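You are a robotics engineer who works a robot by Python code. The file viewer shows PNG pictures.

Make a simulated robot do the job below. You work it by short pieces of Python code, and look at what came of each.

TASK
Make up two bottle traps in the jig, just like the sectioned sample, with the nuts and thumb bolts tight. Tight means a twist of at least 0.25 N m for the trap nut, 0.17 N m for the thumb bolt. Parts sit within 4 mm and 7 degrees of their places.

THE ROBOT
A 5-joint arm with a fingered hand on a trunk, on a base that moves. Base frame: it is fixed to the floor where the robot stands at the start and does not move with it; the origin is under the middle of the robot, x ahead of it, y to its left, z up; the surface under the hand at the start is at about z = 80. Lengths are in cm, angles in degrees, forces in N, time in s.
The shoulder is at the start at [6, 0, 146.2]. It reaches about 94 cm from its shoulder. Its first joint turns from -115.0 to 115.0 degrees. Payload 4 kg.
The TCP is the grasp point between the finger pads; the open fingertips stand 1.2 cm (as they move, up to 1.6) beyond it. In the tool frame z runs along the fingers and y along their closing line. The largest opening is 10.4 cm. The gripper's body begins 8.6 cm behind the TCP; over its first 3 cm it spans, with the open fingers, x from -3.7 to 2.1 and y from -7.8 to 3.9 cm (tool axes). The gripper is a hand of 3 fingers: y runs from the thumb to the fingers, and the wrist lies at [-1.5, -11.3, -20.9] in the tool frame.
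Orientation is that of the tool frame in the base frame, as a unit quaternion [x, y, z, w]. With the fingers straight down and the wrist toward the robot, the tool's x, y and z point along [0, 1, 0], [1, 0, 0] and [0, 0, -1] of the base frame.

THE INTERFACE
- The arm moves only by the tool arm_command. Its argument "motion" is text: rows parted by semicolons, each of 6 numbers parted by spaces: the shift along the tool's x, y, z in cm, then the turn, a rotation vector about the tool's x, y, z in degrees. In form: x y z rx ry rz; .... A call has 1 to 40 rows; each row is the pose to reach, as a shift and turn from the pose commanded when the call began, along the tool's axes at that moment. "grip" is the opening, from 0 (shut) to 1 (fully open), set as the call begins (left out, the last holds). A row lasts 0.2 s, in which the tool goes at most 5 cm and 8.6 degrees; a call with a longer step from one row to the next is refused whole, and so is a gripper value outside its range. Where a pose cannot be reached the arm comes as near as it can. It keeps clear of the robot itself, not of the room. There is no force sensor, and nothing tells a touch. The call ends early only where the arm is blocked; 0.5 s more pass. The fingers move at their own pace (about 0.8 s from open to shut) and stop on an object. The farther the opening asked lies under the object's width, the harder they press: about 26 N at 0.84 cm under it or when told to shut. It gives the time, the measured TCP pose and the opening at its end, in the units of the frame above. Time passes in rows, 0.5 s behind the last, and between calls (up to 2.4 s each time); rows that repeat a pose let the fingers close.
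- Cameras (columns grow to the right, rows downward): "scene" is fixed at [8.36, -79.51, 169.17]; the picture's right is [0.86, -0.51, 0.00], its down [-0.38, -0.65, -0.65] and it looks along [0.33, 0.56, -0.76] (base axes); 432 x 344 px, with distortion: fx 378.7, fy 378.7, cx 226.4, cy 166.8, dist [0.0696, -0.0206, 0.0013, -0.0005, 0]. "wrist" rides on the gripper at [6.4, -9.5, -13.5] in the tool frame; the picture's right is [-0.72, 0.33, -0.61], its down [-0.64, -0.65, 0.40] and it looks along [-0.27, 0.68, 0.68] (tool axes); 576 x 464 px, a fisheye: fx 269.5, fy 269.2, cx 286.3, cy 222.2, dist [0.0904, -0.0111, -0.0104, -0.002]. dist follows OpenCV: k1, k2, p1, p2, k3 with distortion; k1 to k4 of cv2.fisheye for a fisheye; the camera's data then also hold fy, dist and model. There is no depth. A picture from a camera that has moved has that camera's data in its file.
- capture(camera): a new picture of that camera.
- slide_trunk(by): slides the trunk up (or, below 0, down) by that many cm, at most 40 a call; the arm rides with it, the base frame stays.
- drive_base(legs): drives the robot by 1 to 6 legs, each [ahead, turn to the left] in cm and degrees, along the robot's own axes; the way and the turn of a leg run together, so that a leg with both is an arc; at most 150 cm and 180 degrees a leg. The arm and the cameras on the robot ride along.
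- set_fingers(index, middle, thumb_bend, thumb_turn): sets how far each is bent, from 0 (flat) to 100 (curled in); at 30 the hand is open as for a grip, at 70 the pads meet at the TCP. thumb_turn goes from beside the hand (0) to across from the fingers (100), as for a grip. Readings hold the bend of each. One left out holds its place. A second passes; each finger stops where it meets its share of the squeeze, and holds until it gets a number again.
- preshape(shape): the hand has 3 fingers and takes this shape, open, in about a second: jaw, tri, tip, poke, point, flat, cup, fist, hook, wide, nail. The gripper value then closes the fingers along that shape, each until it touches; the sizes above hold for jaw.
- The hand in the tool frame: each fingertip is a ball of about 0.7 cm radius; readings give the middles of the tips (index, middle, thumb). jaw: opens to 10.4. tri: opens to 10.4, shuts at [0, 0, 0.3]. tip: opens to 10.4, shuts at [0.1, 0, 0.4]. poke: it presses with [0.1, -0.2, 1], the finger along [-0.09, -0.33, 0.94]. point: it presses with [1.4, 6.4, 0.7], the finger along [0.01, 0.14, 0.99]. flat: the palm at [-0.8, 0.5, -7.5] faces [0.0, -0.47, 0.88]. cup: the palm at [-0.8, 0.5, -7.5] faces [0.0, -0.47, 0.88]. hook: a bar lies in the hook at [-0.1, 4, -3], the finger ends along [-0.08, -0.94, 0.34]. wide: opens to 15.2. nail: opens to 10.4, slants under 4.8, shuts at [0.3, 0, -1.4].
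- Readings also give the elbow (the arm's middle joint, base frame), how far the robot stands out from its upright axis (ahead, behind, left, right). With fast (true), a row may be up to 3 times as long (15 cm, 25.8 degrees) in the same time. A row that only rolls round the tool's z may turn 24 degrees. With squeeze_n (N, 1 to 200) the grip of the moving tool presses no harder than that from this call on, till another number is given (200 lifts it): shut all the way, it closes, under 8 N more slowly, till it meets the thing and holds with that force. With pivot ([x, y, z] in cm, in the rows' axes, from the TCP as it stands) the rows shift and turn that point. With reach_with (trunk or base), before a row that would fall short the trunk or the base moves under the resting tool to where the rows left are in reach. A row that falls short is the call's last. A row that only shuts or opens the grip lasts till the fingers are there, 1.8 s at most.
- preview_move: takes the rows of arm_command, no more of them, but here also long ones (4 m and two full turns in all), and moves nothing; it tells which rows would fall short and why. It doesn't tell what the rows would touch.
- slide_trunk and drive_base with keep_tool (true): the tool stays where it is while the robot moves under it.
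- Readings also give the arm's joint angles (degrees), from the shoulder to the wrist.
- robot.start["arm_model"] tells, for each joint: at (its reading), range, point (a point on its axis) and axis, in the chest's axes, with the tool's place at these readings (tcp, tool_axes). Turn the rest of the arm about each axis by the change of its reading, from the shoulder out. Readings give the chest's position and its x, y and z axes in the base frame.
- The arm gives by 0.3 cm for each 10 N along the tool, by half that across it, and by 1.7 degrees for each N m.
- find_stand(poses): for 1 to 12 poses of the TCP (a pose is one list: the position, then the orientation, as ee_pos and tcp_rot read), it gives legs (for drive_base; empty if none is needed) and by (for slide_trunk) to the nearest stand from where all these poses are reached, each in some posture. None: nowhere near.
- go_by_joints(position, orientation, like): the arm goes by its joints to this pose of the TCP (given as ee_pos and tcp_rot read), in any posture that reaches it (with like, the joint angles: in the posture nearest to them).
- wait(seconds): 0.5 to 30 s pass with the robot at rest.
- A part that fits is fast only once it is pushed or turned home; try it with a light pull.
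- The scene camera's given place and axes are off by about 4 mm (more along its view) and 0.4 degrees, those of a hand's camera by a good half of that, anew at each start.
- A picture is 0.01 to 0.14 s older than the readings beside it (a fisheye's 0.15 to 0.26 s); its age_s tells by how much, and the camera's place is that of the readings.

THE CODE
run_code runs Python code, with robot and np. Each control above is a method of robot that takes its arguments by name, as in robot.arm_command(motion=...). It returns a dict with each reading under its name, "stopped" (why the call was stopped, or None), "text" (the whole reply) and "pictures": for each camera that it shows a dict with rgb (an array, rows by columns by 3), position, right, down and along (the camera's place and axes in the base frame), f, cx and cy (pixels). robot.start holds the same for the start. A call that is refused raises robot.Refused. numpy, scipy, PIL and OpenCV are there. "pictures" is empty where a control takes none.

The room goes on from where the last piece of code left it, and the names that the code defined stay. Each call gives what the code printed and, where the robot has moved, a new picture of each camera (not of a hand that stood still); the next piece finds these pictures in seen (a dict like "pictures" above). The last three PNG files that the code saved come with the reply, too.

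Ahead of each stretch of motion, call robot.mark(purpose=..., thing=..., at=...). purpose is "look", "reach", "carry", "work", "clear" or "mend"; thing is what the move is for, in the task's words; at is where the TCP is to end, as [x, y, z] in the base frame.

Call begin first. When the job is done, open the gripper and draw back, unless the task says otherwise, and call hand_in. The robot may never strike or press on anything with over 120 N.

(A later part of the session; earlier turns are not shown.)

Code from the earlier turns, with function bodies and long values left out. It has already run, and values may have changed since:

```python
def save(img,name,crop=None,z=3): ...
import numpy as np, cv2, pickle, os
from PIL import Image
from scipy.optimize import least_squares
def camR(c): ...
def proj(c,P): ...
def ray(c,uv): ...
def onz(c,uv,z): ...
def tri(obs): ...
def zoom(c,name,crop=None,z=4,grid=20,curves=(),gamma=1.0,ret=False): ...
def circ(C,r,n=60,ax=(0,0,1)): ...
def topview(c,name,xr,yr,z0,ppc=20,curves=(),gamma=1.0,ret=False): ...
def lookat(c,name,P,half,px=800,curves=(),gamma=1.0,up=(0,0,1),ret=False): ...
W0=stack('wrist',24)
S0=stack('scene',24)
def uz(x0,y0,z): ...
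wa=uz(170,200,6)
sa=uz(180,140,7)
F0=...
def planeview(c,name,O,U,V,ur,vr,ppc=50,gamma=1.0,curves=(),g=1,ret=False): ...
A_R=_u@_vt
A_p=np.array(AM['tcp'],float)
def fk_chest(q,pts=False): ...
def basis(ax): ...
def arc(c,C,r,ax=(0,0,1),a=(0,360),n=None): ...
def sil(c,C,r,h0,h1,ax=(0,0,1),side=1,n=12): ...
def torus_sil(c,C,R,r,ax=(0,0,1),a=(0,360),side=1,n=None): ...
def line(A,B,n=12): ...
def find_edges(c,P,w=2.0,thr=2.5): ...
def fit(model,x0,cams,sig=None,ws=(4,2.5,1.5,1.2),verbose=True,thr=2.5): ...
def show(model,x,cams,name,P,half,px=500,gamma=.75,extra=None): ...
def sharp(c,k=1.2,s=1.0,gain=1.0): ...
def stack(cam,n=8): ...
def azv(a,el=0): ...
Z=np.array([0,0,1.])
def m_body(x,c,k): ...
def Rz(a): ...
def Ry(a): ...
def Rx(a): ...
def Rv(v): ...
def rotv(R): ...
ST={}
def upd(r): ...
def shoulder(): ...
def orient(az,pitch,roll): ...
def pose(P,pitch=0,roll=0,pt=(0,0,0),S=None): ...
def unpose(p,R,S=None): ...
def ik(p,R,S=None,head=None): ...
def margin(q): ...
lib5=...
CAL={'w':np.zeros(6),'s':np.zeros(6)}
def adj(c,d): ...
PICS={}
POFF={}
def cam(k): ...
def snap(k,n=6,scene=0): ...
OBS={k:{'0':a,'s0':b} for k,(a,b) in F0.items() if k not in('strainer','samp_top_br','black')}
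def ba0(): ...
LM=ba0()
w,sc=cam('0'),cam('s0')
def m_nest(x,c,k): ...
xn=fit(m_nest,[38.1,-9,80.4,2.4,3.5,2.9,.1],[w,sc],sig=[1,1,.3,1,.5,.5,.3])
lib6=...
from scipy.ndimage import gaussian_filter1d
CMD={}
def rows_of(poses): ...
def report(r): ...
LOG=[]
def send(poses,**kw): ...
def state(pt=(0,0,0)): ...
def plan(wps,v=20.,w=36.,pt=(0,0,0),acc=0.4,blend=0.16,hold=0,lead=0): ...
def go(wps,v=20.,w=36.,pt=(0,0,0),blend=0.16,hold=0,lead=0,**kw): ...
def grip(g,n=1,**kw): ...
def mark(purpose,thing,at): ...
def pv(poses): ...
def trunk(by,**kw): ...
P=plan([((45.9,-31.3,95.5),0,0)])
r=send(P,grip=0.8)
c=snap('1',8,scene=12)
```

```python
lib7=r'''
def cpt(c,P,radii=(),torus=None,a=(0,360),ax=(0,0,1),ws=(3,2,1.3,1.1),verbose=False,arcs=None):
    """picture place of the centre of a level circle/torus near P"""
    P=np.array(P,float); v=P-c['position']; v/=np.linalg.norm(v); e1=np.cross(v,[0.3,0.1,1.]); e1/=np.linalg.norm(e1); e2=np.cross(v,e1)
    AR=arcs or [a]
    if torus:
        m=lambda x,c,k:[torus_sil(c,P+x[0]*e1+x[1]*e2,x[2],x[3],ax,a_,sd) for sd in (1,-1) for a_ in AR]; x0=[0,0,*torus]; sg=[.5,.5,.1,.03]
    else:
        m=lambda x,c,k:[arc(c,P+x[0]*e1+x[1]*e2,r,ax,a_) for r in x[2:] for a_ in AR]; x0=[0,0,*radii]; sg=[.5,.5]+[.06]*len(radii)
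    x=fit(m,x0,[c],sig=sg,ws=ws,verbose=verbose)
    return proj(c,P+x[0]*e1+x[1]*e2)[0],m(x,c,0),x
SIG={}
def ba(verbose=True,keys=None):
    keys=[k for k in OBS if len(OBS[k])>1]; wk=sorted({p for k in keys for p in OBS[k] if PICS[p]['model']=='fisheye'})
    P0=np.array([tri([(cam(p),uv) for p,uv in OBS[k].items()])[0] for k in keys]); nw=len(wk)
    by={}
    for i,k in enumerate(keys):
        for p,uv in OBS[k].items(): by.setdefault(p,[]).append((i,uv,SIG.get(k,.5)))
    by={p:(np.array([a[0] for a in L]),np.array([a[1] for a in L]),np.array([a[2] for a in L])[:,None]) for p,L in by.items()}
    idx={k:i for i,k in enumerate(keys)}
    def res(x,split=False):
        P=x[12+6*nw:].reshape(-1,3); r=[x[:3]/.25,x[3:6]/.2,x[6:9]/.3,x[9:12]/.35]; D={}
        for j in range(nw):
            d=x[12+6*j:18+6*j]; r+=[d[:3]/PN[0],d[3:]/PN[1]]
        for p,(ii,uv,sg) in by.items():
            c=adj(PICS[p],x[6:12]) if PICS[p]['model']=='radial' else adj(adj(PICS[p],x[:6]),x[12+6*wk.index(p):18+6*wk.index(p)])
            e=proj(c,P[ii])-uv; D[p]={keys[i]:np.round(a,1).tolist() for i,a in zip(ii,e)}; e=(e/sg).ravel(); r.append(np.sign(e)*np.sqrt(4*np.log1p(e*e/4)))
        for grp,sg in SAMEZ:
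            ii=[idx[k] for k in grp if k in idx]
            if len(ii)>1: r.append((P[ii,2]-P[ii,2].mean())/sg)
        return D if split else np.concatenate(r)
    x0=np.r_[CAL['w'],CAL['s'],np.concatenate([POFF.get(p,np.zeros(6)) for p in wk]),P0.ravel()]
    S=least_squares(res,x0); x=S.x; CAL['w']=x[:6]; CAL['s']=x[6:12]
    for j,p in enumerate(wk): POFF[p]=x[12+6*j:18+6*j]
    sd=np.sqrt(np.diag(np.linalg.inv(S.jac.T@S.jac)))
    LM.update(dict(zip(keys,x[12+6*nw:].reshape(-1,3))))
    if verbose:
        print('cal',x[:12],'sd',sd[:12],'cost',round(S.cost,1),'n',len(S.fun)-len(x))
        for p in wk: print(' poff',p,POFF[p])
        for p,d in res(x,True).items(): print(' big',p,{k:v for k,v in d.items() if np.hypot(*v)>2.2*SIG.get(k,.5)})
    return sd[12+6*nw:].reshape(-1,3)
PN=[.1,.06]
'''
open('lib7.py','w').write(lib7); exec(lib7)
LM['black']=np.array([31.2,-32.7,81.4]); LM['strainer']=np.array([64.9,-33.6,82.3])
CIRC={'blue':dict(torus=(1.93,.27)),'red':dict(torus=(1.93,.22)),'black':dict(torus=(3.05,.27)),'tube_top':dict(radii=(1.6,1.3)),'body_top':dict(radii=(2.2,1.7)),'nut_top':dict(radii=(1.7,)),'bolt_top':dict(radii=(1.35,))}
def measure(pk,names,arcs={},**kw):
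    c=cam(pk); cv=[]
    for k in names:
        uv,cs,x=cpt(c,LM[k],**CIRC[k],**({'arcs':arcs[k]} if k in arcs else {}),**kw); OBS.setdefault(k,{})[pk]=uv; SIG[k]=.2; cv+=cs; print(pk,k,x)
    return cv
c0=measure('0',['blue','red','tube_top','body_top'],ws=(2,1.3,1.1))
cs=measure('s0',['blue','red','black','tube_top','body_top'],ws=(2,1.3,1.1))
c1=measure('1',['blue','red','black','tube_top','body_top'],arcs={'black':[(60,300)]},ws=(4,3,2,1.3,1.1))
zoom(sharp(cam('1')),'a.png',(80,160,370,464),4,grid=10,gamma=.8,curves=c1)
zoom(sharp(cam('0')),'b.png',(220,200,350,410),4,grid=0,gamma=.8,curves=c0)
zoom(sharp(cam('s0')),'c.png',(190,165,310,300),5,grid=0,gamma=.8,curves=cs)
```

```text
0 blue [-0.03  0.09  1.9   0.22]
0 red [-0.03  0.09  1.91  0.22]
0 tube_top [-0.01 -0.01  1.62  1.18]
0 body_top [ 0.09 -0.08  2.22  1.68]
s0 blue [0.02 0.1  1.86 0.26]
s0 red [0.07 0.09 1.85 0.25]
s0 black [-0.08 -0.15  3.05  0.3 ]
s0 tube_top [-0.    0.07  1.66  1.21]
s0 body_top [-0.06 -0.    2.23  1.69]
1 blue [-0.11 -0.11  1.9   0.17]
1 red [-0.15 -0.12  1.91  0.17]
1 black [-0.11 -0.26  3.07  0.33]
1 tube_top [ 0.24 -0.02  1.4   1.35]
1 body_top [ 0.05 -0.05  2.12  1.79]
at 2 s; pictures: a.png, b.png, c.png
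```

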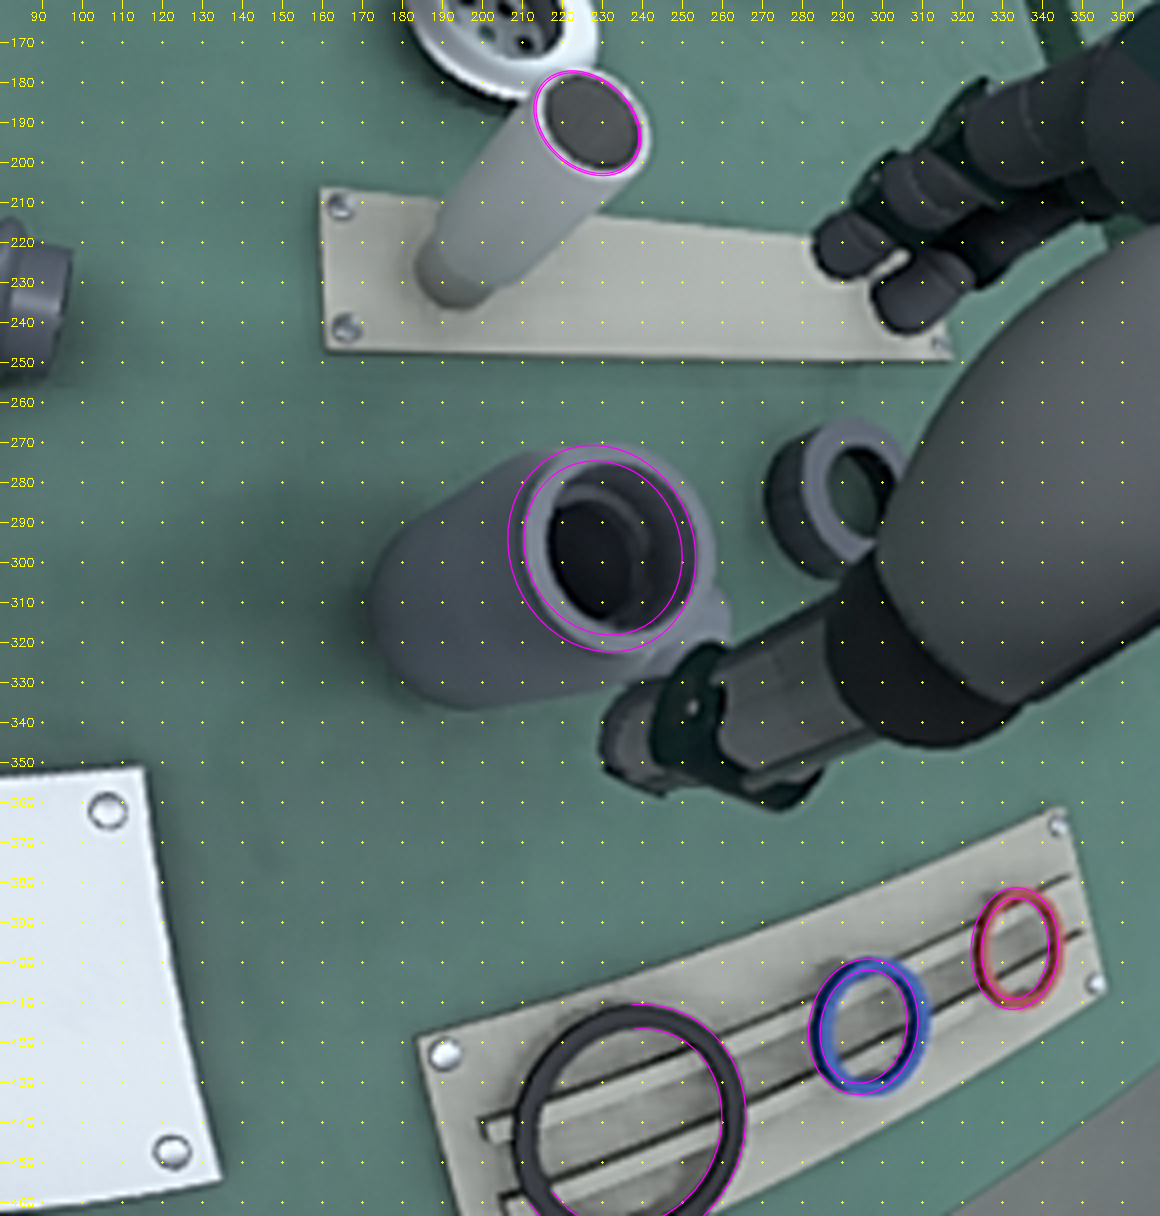

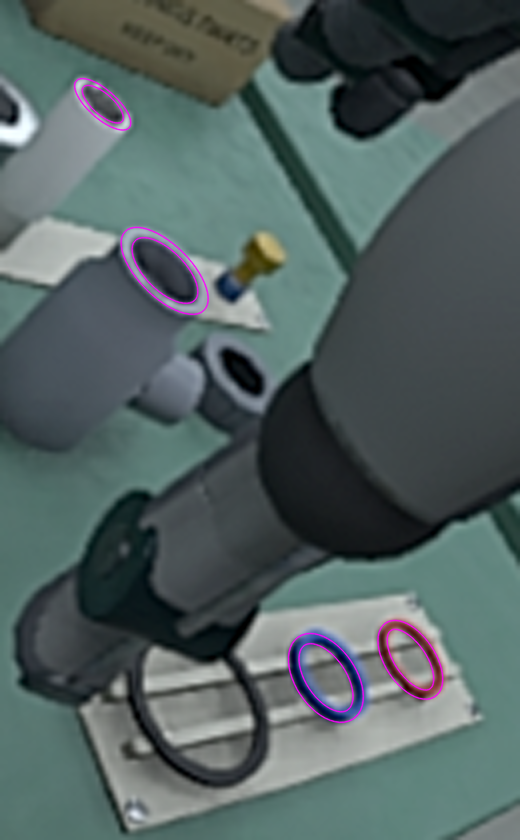

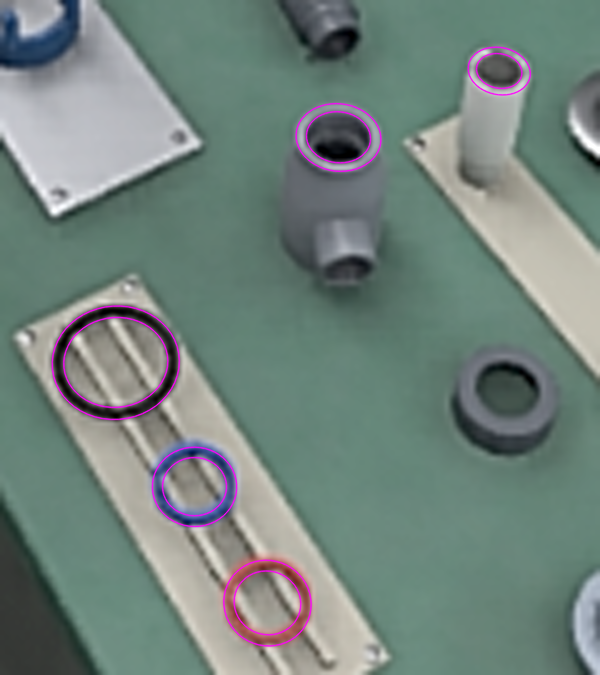

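```python
u=uz(80,160,4)
for k,p in {'jig_screw_far':(107,810),'jig_screw_near':(172,1152),'jig_corner_far':(144,766),'jig_corner_near':(223,1178),'ringb_screw_nl':(444,1054),'ringb_screw_nr':(1095,984),'ringb_screw_fr':(1058,825),'tubeb_screw_nl':(346,327),'blue':(868,1026),'red':(1018,948),'body_top':(618,548),'tube_top':(594,124)}.items(): OBS[k]['1']=u(*p)
OBS['tubeb_screw_fl']={'1':u(341,206),'0':wa(185,284)}
OBS['tubeb_screw_nr']={'1':u(940,344),'s0':sa(1031,825)}
del OBS['black']
SAMEZ=[(['ringb_screw_nl','ringb_screw_nr','ringb_screw_fr','tubeb_screw_nl','tubeb_screw_fl','tubeb_screw_nr'],.05),(['jig_screw_far','jig_screw_near'],.03),(['blue','red'],.03)]
SIG={}
ba(False)
LM['black']=np.array([LM['blue'][0],LM['blue'][1]+8.2,LM['blue'][2]+.03])
c0=measure('0',['blue','red','tube_top','body_top'],ws=(2,1.3,1.1))
cs=measure('s0',['blue','red','black','tube_top','body_top'],ws=(2,1.3,1.1))
c1=measure('1',['blue','red','black','tube_top','body_top'],arcs={'black':[(60,300)]},ws=(2,1.3,1.1))
sd=ba()
for (k,v),e in zip([(k,LM[k]) for k in OBS if len(OBS[k])>1],sd): print(k,v,e)
zoom(sharp(cam('1')),'a.png',(180,160,370,464),3,grid=0,gamma=.8,curves=c1)
```

```text
0 blue [-0.01  0.    1.92  0.22]
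0 red [0.03 0.03 1.92 0.22]
0 tube_top [-0.08 -0.04  1.63  1.19]
0 body_top [ 0.02 -0.03  2.22  1.68]
s0 blue [-0.   -0.02  1.87  0.25]
s0 red [-0.01 -0.    1.86  0.25]
s0 black [-0.02 -0.07  3.06  0.31]
s0 tube_top [0.   0.03 1.67 1.22]
s0 body_top [0.04 0.04 2.24 1.69]
1 blue [ 0.04 -0.1   1.91  0.31]
1 red [-0.02 -0.04  1.92  0.25]
1 black [ 0.01 -0.01  3.08  0.33]
1 tube_top [-0.03 -0.03  1.56  1.3 ]
1 body_top [ 0.06 -0.1   2.2   1.75]
cal [-0.27  0.08 -0.03 -0.17  0.12  0.11  0.07 -0.09  0.01 -0.13 -0.16 -0.39] sd [0.16 0.15 0.16 0.17 0.18 0.16 0.15 0.16 0.18 0.28 0.27 0.31] cost 38.9 n 55
 poff 0 [-0.05  0.08 -0.03  0.04  0.03  0.04]
 poff 1 [ 0.01 -0.07  0.02 -0.06 -0.02 -0.03]
 big 0 {}
 big s0 {}
 big 1 {'ringb_screw_nl': [14.4, 57.1]}
jig_screw_far [ 41.72 -21.59  80.9 ] [0.19 0.2  0.17]
jig_screw_near [ 33.71 -21.57  80.9 ] [0.18 0.19 0.17]
jig_corner_far [ 42.64 -22.58  80.86] [0.19 0.2  0.19]
jig_corner_near [ 32.81 -22.61  80.73] [0.18 0.19 0.18]
ringb_screw_nl [ 27.92 -28.58  80.37] [0.18 0.21 0.19]
ringb_screw_nr [ 27.93 -52.43  80.38] [0.2  0.22 0.19]
ringb_screw_fr [ 34.37 -52.4   80.39] [0.2  0.22 0.19]
tubeb_screw_nl [ 53.77 -28.68  80.38] [0.22 0.2  0.19]
blue [ 31.14 -41.13  81.25] [0.18 0.19 0.18]
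red [ 31.14 -48.07  81.22] [0.19 0.2  0.18]
body_top [ 45.76 -31.36  89.51] [0.19 0.18 0.17]
tube_top [ 55.64 -32.08  89.72] [0.21 0.19 0.18]
bolt_top [ 55.68 -50.03  84.45] [0.25 0.23 0.24]
nut_top [ 47.65 -44.96  82.09] [0.23 0.22 0.23]
samp_bot_r [ 60.54 -12.1   80.01] [0.3  0.22 0.25]
samp_top_r [ 60.56 -12.08  82.54] [0.3  0.22 0.24]
samp_top_l [60.28  6.83 82.6 ] [0.37 0.26 0.28]
hose2_small [47.54 -2.19 82.15] [0.28 0.22 0.26]
tubeb_screw_fl [ 57.57 -28.72  80.39] [0.24 0.2  0.2 ]
tubeb_screw_nr [ 53.78 -52.39  80.39] [0.23 0.23 0.2 ]
black [ 31.19 -32.85  81.29] [0.18 0.19 0.18]
at 2 s; pictures: a.png
```

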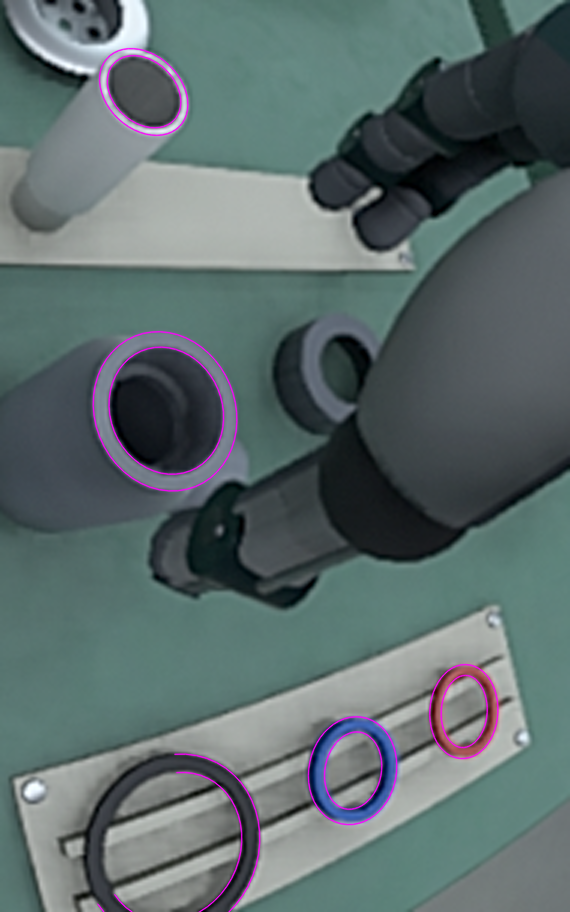

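```python
OBS['ringb_screw_fl']={'1':OBS['ringb_screw_nl'].pop('1'),'s0':sa(252,574)}
SAMEZ[0][0].append('ringb_screw_fl')
sd=ba()
def tipcircles(c,st,r=.7):
    L=[]
    for t in st['fingertips']:
        C=st['p']+st['R']@np.array(t); L.append(circ(C,r,30,ax=C-c['position']))
    return L
def handcam(k):
    return adj(PICS[k],CAL['w'])
ims=[zoom(sharp(handcam(k)),None,(215,190,335,385),5,grid=0,gamma=.6,curves=tipcircles(handcam(k),PICS[k]['st']),ret=True) for k in '01']
Image.fromarray(np.hstack(ims)).save('a.png')
def m_body(x,c,k):
    B=np.array(x[:3]); d=azv(x[3]); H,Rn,Rb,zs,Ls,Rs=x[4:10]
    L=[arc(c,B+H*Z,Rn,a=(0,360)), sil(c,B,Rb,1,6.5,side=-1)]
    if k<2: L+=[sil(c,B+zs*Z,Rs,3.3,Ls-.2,ax=d,side=1,n=6),sil(c,B+zs*Z,Rs,3.3,Ls-.2,ax=d,side=-1,n=6)]
    if c['model']=='radial': L+= [sil(c,B,Rb,1,6.5,side=1), arc(c,B+zs*Z+d*Ls,Rs,ax=d,a=(90,270)), arc(c,B+zs*Z+d*Ls,Rs-.3,ax=d,a=(-60,60))]
    elif k==0: L+=[arc(c,B+zs*Z+d*Ls,Rs,ax=d,a=(-80,80)),arc(c,B+.4*Z,Rb,a=(-80,80))]
    else: L+=[sil(c,B,Rb,1,4.5,side=1),arc(c,B+.4*Z,Rb,a=(-80,80))]
    return L
cs=[cam('0'),cam('s0'),cam('1')]
xb=fit(m_body,[45.76,-31.36,80,-112,9.5,2.2,2.8,4.6,5.0,1.55],cs,sig=[.3,.3,.2,20,.2,.05,.05,.2,.5,.05],ws=(2.5,2,1.5,1.2))
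show(m_body,xb,cs,'b.png',(45.5,-32.5,85),7,450)
cs=[cam('0'),cam('s0')]
xn=fit(m_nest,[37.75,-9.1,80.7,2.58,3.55,2.87,.1],cs,sig=[1,1,.3,1,.5,.5,.3],ws=(2.5,2,1.5,1.2))
N=np.array(xn[:3])
def post(N,sx,x=1.95,y=-3.2,h=5.2): return line(N+[sx*x,y,2.5],N+[sx*x,y,h],2)
show(m_nest,xn,cs,'c.png',(38,-10,83),6,550,extra=[post(N,1),post(N,-1)])
```

```text
cal [-0.27  0.08 -0.03 -0.17  0.12  0.11  0.07 -0.09  0.01 -0.14 -0.16 -0.39] sd [0.16 0.15 0.16 0.17 0.18 0.16 0.15 0.16 0.18 0.28 0.27 0.31] cost 12.1 n 55
 poff 0 [-0.05  0.08 -0.03  0.04  0.03  0.04]
 poff 1 [ 0.01 -0.07  0.03 -0.06 -0.02 -0.03]
 big 0 {}
 big s0 {}
 big 1 {}
fit [45.767, -31.368, 79.952, -114.339, 9.524, 2.204, 2.783, 4.495, 4.947, 1.539] sd [0.01, 0.02, 0.05, 0.57, 0.05, 0.01, 0.01, 0.06, 0.03, 0.02] med px [[0.26, 0.06, 0.26, 0.23, 0.14, 0.24], [0.14, 0.22, 0.22, 0.25, 0.11, 0.64, 0.04], [0.12, 0.06, 0.08, 0.11]]
fit [37.749, -9.09, 80.877, 2.497, 3.598, 2.85, 0.112] sd [0.03, 0.02, 0.08, 0.12, 0.03, 0.05, 0.05] med px [[0.34, 0.06, 0.04, 0.33], [0.3, 0.13, 0.02]]
at 2 s; pictures: a.png, b.png, c.png
```

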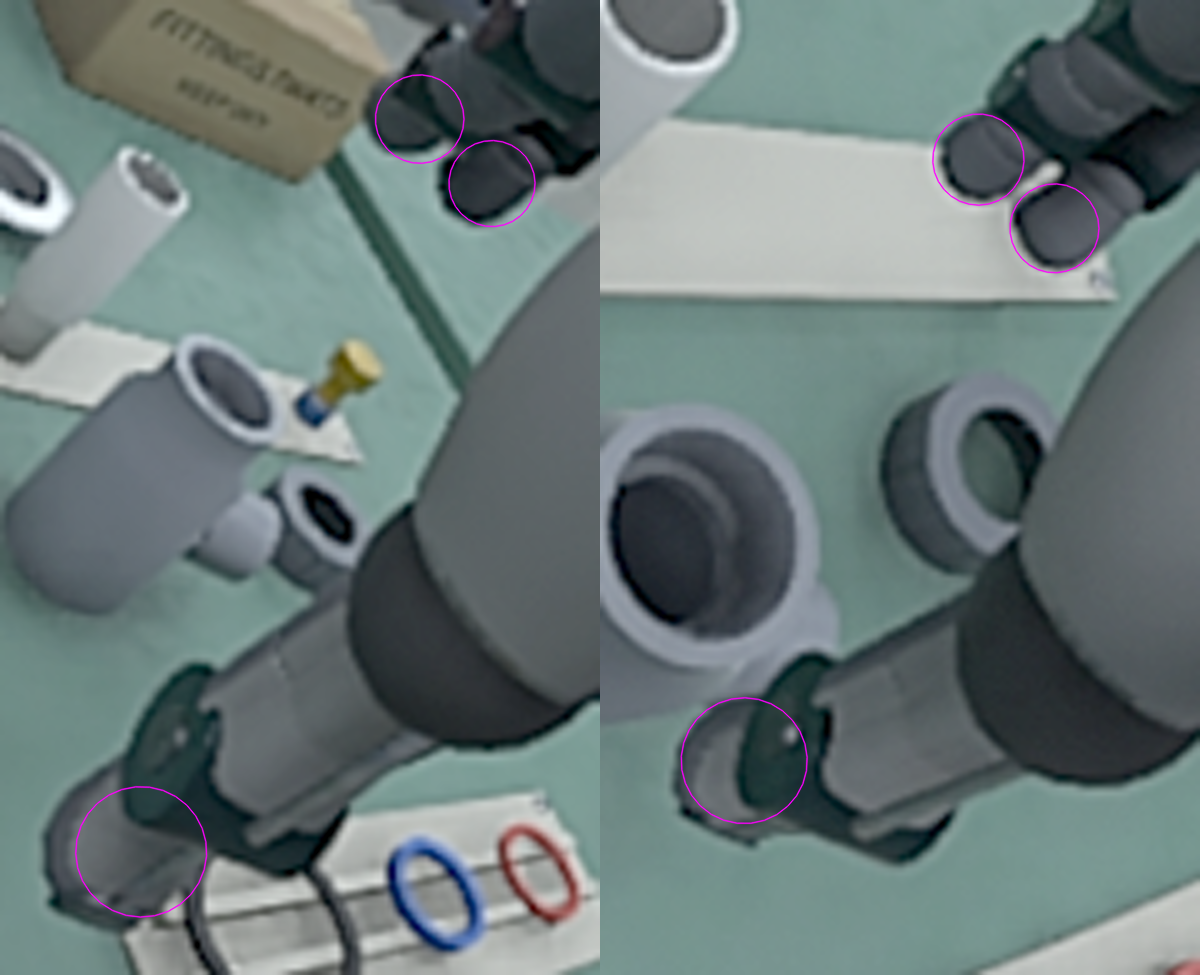

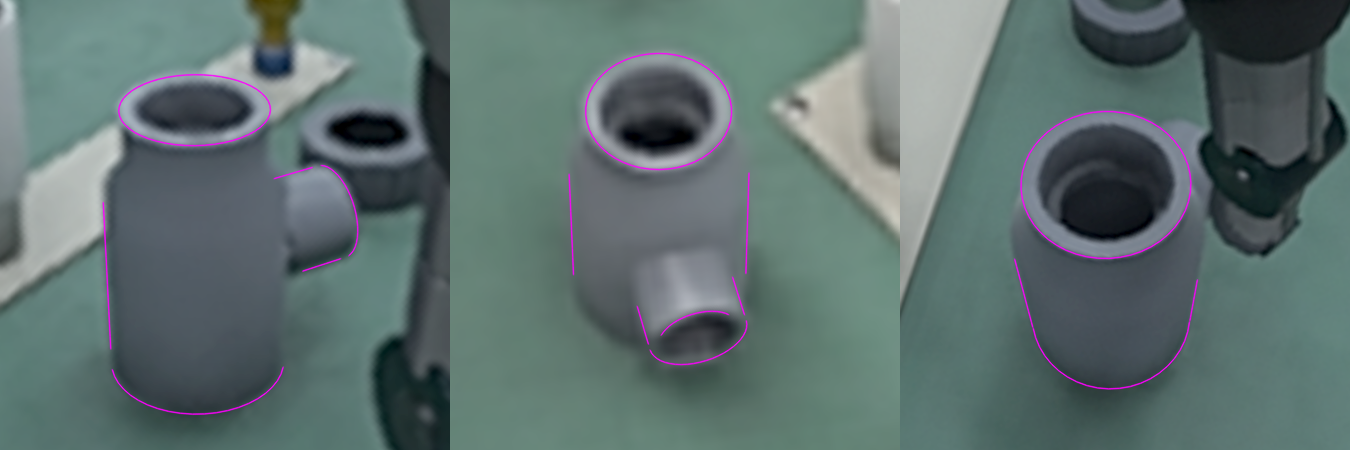

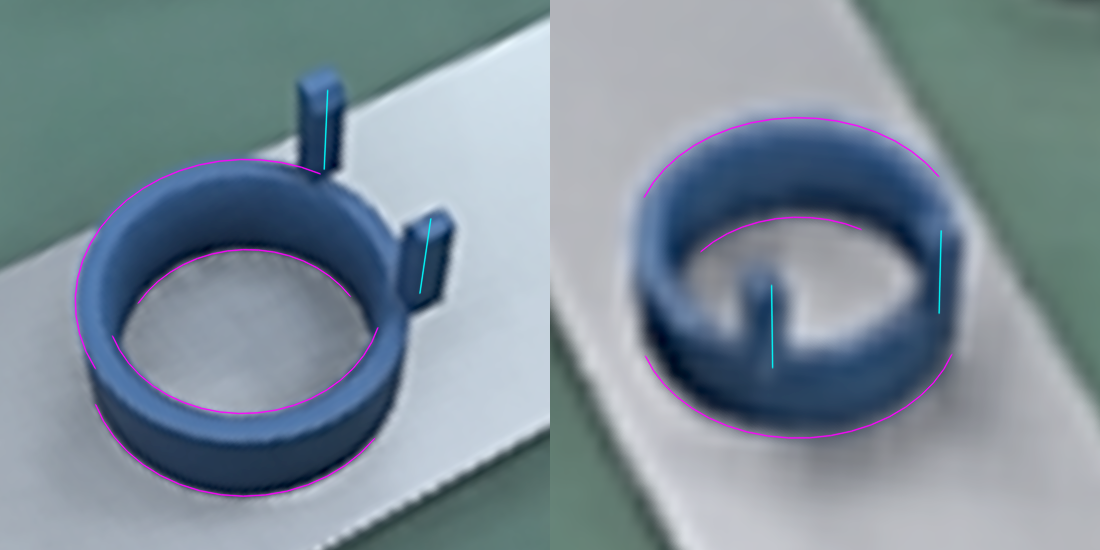

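```python
OFF=np.array([0.11,-0.02,0.04])  # reading minus command in free air
PT=(-0.2,0,0)
B=np.array([45.77,-31.37,86.6])
r=go([(B-OFF,0,0)],v=14,pt=PT)
r=grip(0,squeeze_n=15)
c=snap('2',6,scene=6)
show(m_body,xb,[cam('2'),cam('s2')][:1],'a.png',(45.5,-32,85),8,700)
```

```text
t 4.3 stop=None p [ 45.8  -31.24  86.69] off [ 0.01 -0.04  0.13] rot [0.06 0.15 0.02] w 8.20 bend [38.0, 38.0, 39.0, 99.0] tips [[0.59, 4.81, 0.44], [-1.1, 4.83, 0.47], [0.01, -4.9, 0.35]] base [-0.08, -0.06, -0.0] chest [0.09, -0.03, 146.2]
  NOTE ["joints allow a turn about the tool's z of: [0.0, 0.0]"]
t 6.0 stop=None p [ 45.8  -31.22  86.68] off [ 0.01 -0.02  0.12] rot [0.06 0.15 0.02] w 4.89 bend [52.0, 52.0, 50.0, 100.0] tips [[0.61, 3.07, 0.4], [-1.15, 3.04, 0.39], [0.01, -3.31, 0.27]] base [-0.08, -0.06, -0.0] chest [0.1, -0.03, 146.2]
  NOTE ["joints allow a turn about the tool's z of: [0.0, 0.0]"]
at 6 s; pictures: scene, wrist, a.png
```

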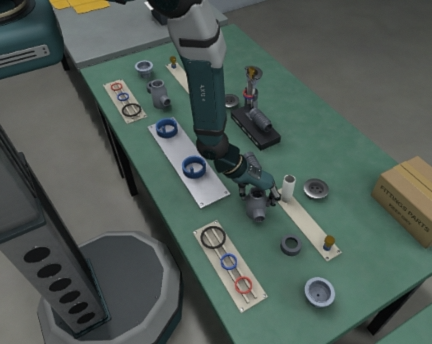

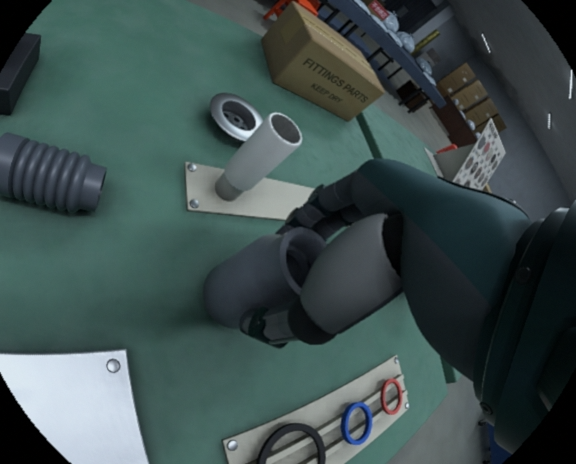

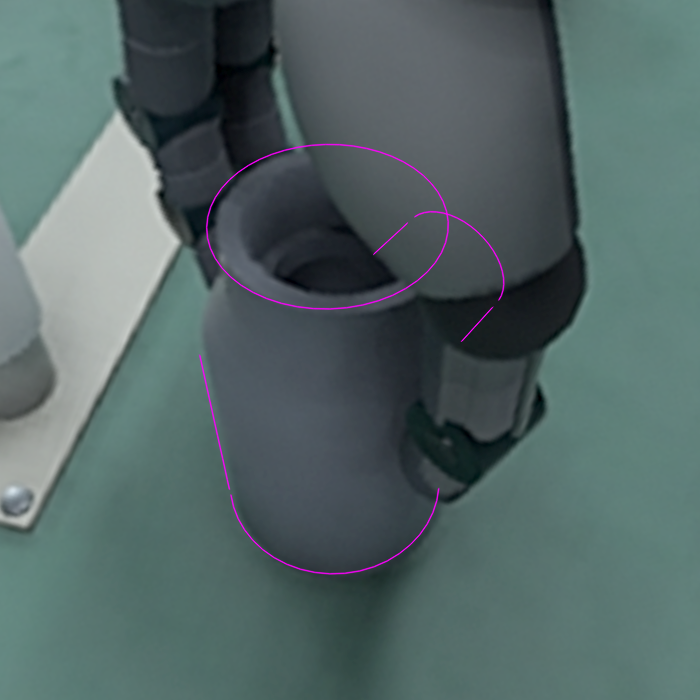

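```python
def report(r):
    upd(r); dp=ST['p']-CMD['p']; dr=rotv(ST['R']@CMD['R'].T)
    print('t %.1f stop=%s p %s off %s rot %s w %.2f bend %s tips %s'%(r['t'],r['stopped'],ST['p'],dp,dr,r['gripper_width'],r.get('bend'),r.get('fingertips')))
    extra=[l for l in r['text'].split('\n') if l.split(':')[0] not in robot.start and l.strip() and not l.startswith('joints allow')]
    if extra: print('  NOTE',extra)
NR=np.array([37.75,-9.09,80.8])
mark('carry','right trap body',(37.75,-9.1,87.4))
r=go([((45.66,-31.35,94.5),0,0),((37.65,-9.07,94.5),0,0),((37.65,-9.07,91.2),0,0,10)],pt=PT)
c=snap('3',8,scene=10)
show(None,None,[cam('3'),cam('s3')],'a.png',(37.7,-9.5,86),8,650)
```

```text
t 8.8 stop=None p [37.79 -9.   91.14] off [ 0.08 -0.12 -0.06] rot [-0.11  0.35  0.04] w 4.71 bend [52.0, 52.0, 53.0, 100.0] tips [[0.6, 3.0, 0.35], [-1.03, 2.98, 0.3], [0.01, -3.31, 0.27]]
at 9 s; pictures: scene, wrist, a.png
```

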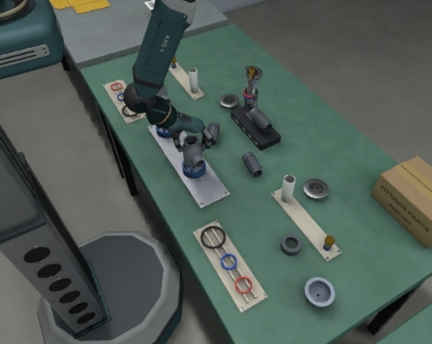

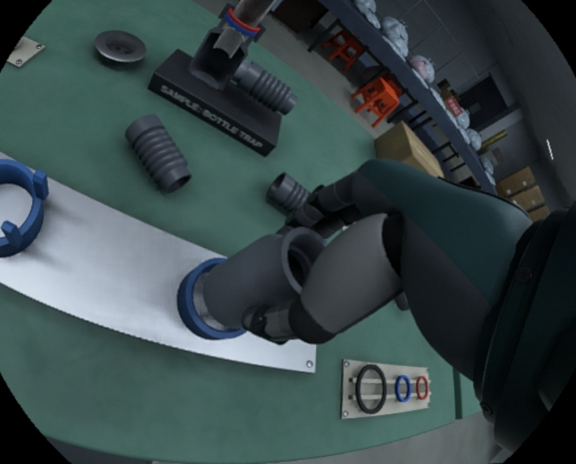

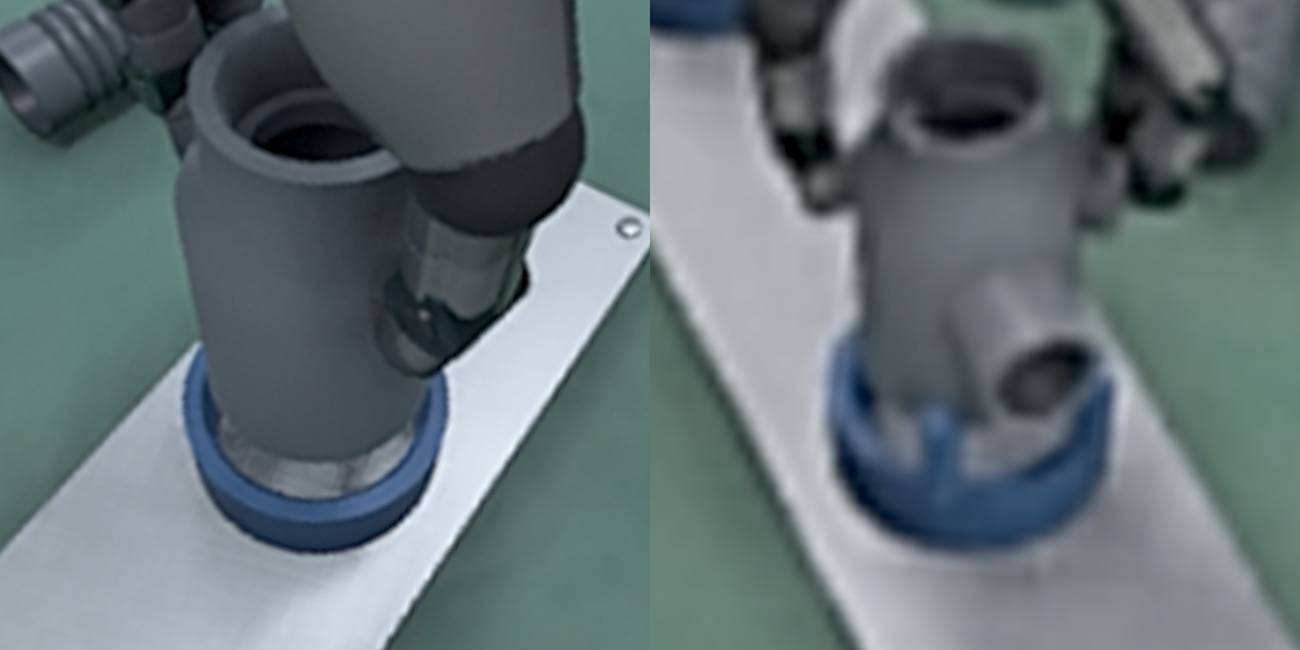

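```python
def tiltax(a,b): 
    v=np.array([np.tan(np.radians(a)),np.tan(np.radians(b)),1.]); return v/np.linalg.norm(v)
CIRC.update({k:dict(radii=(.47,)) for k in LM if 'screw' in k})
c3=measure('3',['blue','red','black','jig_screw_near'],ws=(3,2,1.3,1.1))
ba(); 
def m_hb(x,c,k):
    B=np.array(x[:3]); ax=tiltax(x[3],x[4]); d=azv(x[5]); d=d-ax*(d@ax); N=np.array(x[6:9]); Ro=3.58
    if c['model']=='fisheye':
        return [arc(c,B+9.52*ax,2.2,ax,a=(-140,10)),arc(c,B+9.52*ax,1.72,ax,a=(-140,10)),sil(c,B,2.78,1,6.5,ax,side=-1),arc(c,B+.4*ax,2.78,ax,a=(-80,70)),
                arc(c,N,Ro,a=(-60,60)),arc(c,N+2.5*Z,Ro,a=(-110,-70)),arc(c,N+2.5*Z,Ro,a=(70,100)),arc(c,N+2.5*Z,Ro,a=(-50,50)),arc(c,N+2.5*Z,2.96,a=(-50,50))]
    return [arc(c,B+9.52*ax,2.2,ax,a=(90,270)),arc(c,B+9.52*ax,1.72,ax,a=(-70,70)),sil(c,B,2.78,1,4,ax,side=-1),arc(c,B+4.5*ax+d*4.95,1.25,ax=d),arc(c,N,Ro,a=(-70,70))]
cs=[cam('3'),cam('s3')]
x=fit(m_hb,[37.7,-9.15,84.46,0,0,-92.8,37.75,-9.09,80.8],cs,sig=[.3,.3,.08,2,2,5,.2,.2,.08],ws=(3,2,1.5,1.2))
show(m_hb,x,cs,'a.png',(37.7,-9.5,86.5),8,650)
print(x[6:8]-x[:2])
```

```text
3 blue [-0.    0.18  1.91  0.26]
3 red [0.01 0.21 1.91 0.21]
3 black [0.02 0.2  3.09 0.31]
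3 jig_screw_near [0.1  0.14 0.39]
cal [-0.32  0.11 -0.14 -0.12  0.13  0.16  0.02 -0.1  -0.08 -0.14 -0.13 -0.47] sd [0.15 0.14 0.14 0.15 0.17 0.15 0.15 0.15 0.17 0.27 0.27 0.29] cost 17.2 n 63
 poff 0 [-0.07  0.03 -0.03  0.04  0.05  0.05]
 poff 1 [ 0.03 -0.12  0.02 -0.06  0.02 -0.02]
 poff 3 [-0.01  0.1  -0.    0.01 -0.05 -0.02]
 big 0 {}
 big s0 {}
 big 1 {}
 big 3 {}
fit [37.627, -9.188, 84.406, 0.633, -0.709, -91.98, 37.669, -9.108, 80.799] sd [0.02, 0.02, 0.03, 0.19, 0.14, 0.57, 0.02, 0.02, 0.05] med px [[0.41, 0.45, 0.07, 0.29, 0.08, 0.08, 0.06, 0.11, 0.3], [0.97, 0.42, 0.21, 0.16, 0.06]]
[0.04 0.08]
at 9 s; pictures: a.png
```

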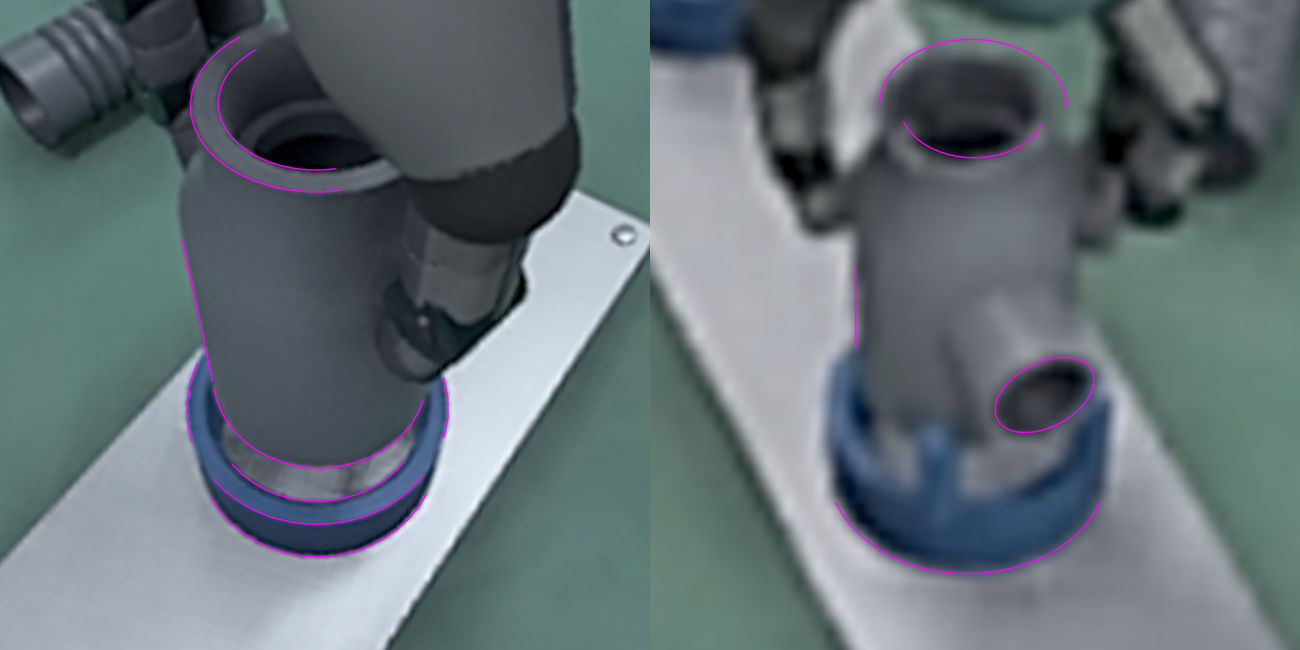

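```python
st=state(PT)
r=go([(st[:3]+[.02,.1,-.5],0,0),(st[:3]+[.02,.1,-3.65],0,0)],v=4,pt=PT)
c=snap('4',6,scene=8)
cs=[cam('4'),cam('s4')]
x=fit(m_hb,[37.67,-9.1,80.8,0,0,-92,37.67,-9.1,80.8],cs,sig=[.1,.1,.3,2,2,5,.1,.1,.08],ws=(3,2,1.5,1.2))
show(m_hb,x,cs,'a.png',(37.7,-9.5,85),8,500)
def m_hose(x,c,k):
    # x: cuff-mouth centre xyz, azimuth and elevation of the axis (mouth -> small end), L, Rcuff, Rsmall, Rrib
    C=np.array(x[:3]); d=azv(x[3],x[4]); L,Rc,Rs,Rr=x[5:9]
    o=[sil(c,C,Rc,.2,1.6,d,s_,5) for s_ in(1,-1)]+[sil(c,C,Rs,L-.9,L-.1,d,s_,4) for s_ in (1,-1)]
    fm=(c['position']-C)@d<0; fe=(c['position']-C-d*L)@d>0
    o.append(arc(c,C,Rc,d,(110,250) if fm else (-70,70))); o.append(arc(c,C+d*L,Rs,d,(110,250) if fe else (-70,70)))
    if fe: o.append(arc(c,C+d*L,Rs-.27,d,(-70,70)))
    return o
cs=[cam('0'),cam('1'),cam('s0')]
xh=[54.9,-12.2,82.0,-96,0,8,2.0,1.6,2.05]
show(m_hose,xh,cs,'b.png',(54.5,-16,82),6,450)
```

```text
t 10.7 stop=None p [37.69 -8.74 87.54] off [-0.04  0.04 -0.01] rot [0.03 0.16 0.01] w 4.72 bend [53.0, 52.0, 53.0, 100.0] tips [[0.6, 3.0, 0.35], [-1.03, 2.98, 0.3], [0.01, -3.31, 0.27]]
fit [37.712, -9.236, 80.85, -0.144, 0.317, -93.907, 37.522, -9.16, 80.847] sd [0.03, 0.02, 0.03, 0.21, 0.16, 0.77, 0.02, 0.02, 0.05] med px [[0.26, 0.42, 0.12, 0.24, 0.08, 0.31, 0.65, 0.27, 1.16], [0.32, 0.25, 0.37, 0.41, 0.22]]
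at 11 s; pictures: scene, wrist, a.png, b.png
```

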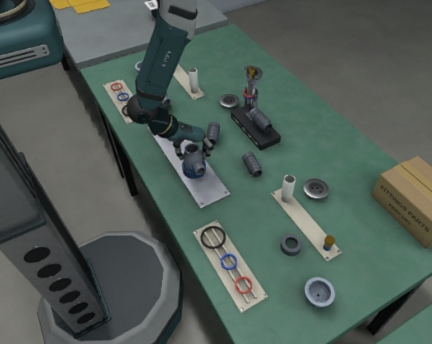

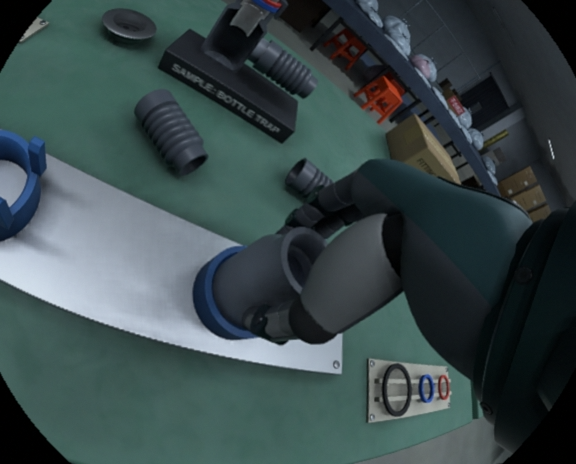

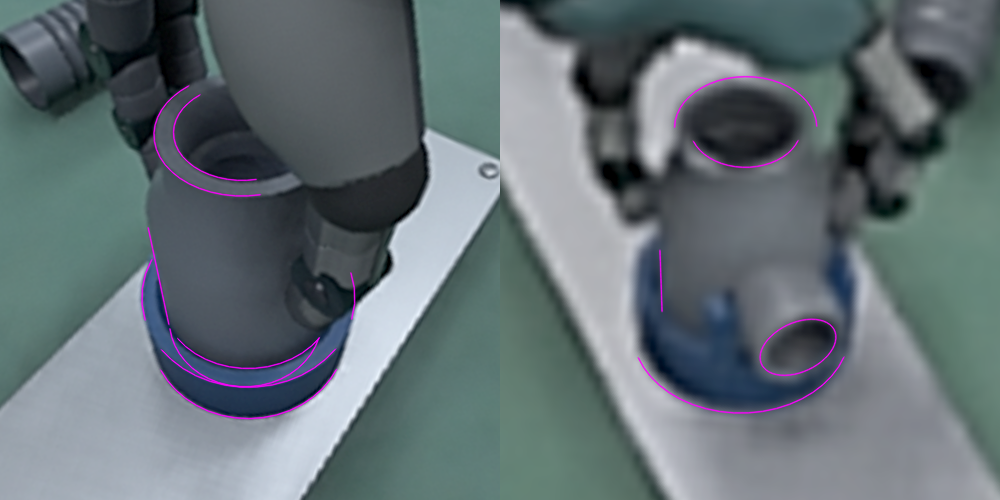

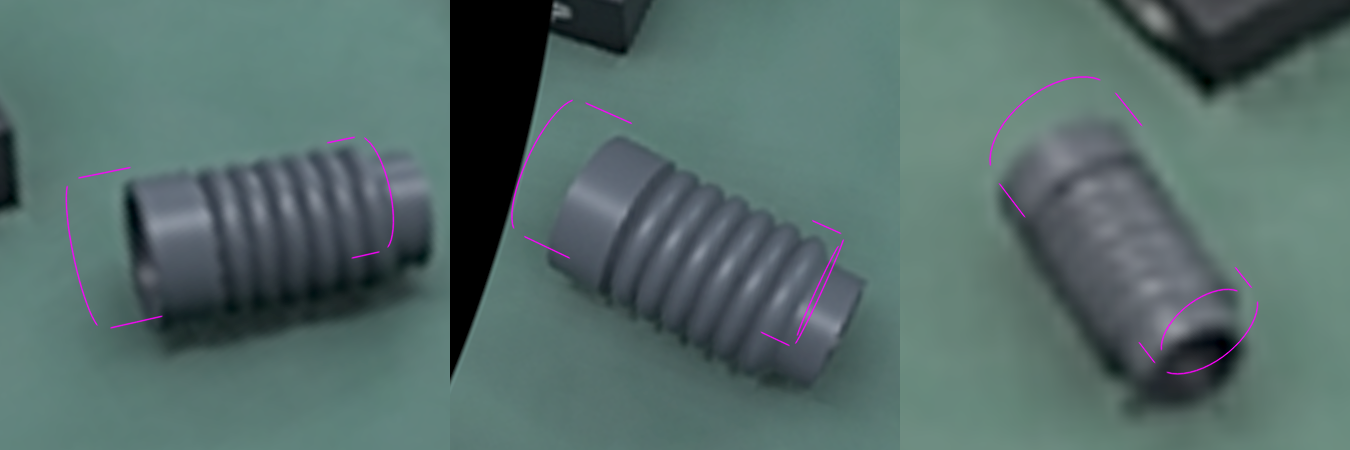

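```python
c4=measure('4',['blue','red','black'],ws=(3,2,1.3,1.1))
c2=measure('2',['blue','red','tube_top'],ws=(3,2,1.3,1.1))
ba(False)
cs=[cam('0'),cam('1'),cam('s0')]
xh=fit(m_hose,[54.1,-13.6,82.0,-96,0,7.8,2.0,1.6,2.05],cs,sig=[1,1,.1,10,1,.5,.1,.1,.01],ws=(5,3,2,1.5,1.2))
show(m_hose,xh,cs,'a.png',(54,-17,82),6,450,gamma=.6)
cs=[cam('3'),cam('4'),cam('s0')]
e=np.array([47.5,-2.2,82.0]); 
xh2=fit(m_hose,np.r_[e-7.8*azv(-131),-131,0,xh[5:]],cs,sig=[1,1,.1,10,1,.05,.02,.02,.01],ws=(5,3,2,1.5,1.2))
show(m_hose,xh2,cs,'b.png',(50,.5,82),6,450,gamma=.6)
topview(sharp(cam('s1')),'c.png',(25,70),(0,58),80.3,ppc=20,gamma=.8)
```

```text
4 blue [ 0.21 -0.08  1.92  0.25]
4 red [ 0.22 -0.06  1.93  0.2 ]
4 black [ 0.22 -0.07  3.11  0.3 ]
2 blue [0.18 0.03 1.94 0.2 ]
2 red [0.18 0.01 1.95 0.16]
2 tube_top [-0.01  0.01  1.55  1.32]
fit [54.224, -13.597, 82.063, -98.824, -0.711, 7.464, 2.013, 1.589, 2.05] sd [0.03, 0.02, 0.04, 0.33, 0.42, 0.02, 0.02, 0.02, 0.01] med px [[0.36, 0.08, 0.12, 0.22, 0.39, 0.09], [0.1, 0.17, 0.34, 0.11, 0.18, 0.34, 0.4], [0.04, 0.04, 0.78, 0.84, 0.07, 0.11, 0.14]]
fit [51.834, 3.869, 81.945, -125.815, -0.103, 7.45, 2.014, 1.586, 2.05] sd [0.04, 0.02, 0.05, 0.3, 0.38, 0.03, 0.01, 0.01, 0.01] med px [[0.05, 0.12, 0.25, 0.26, 0.1, 0.35, 0.21], [0.14, 0.26, 0.42, 0.18, 1.08, 0.29, 0.6], [0.14, 0.24, 0.69, 0.51, 0.09, 0.09, 0.08]]
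at 11 s; pictures: a.png, b.png, c.png
```

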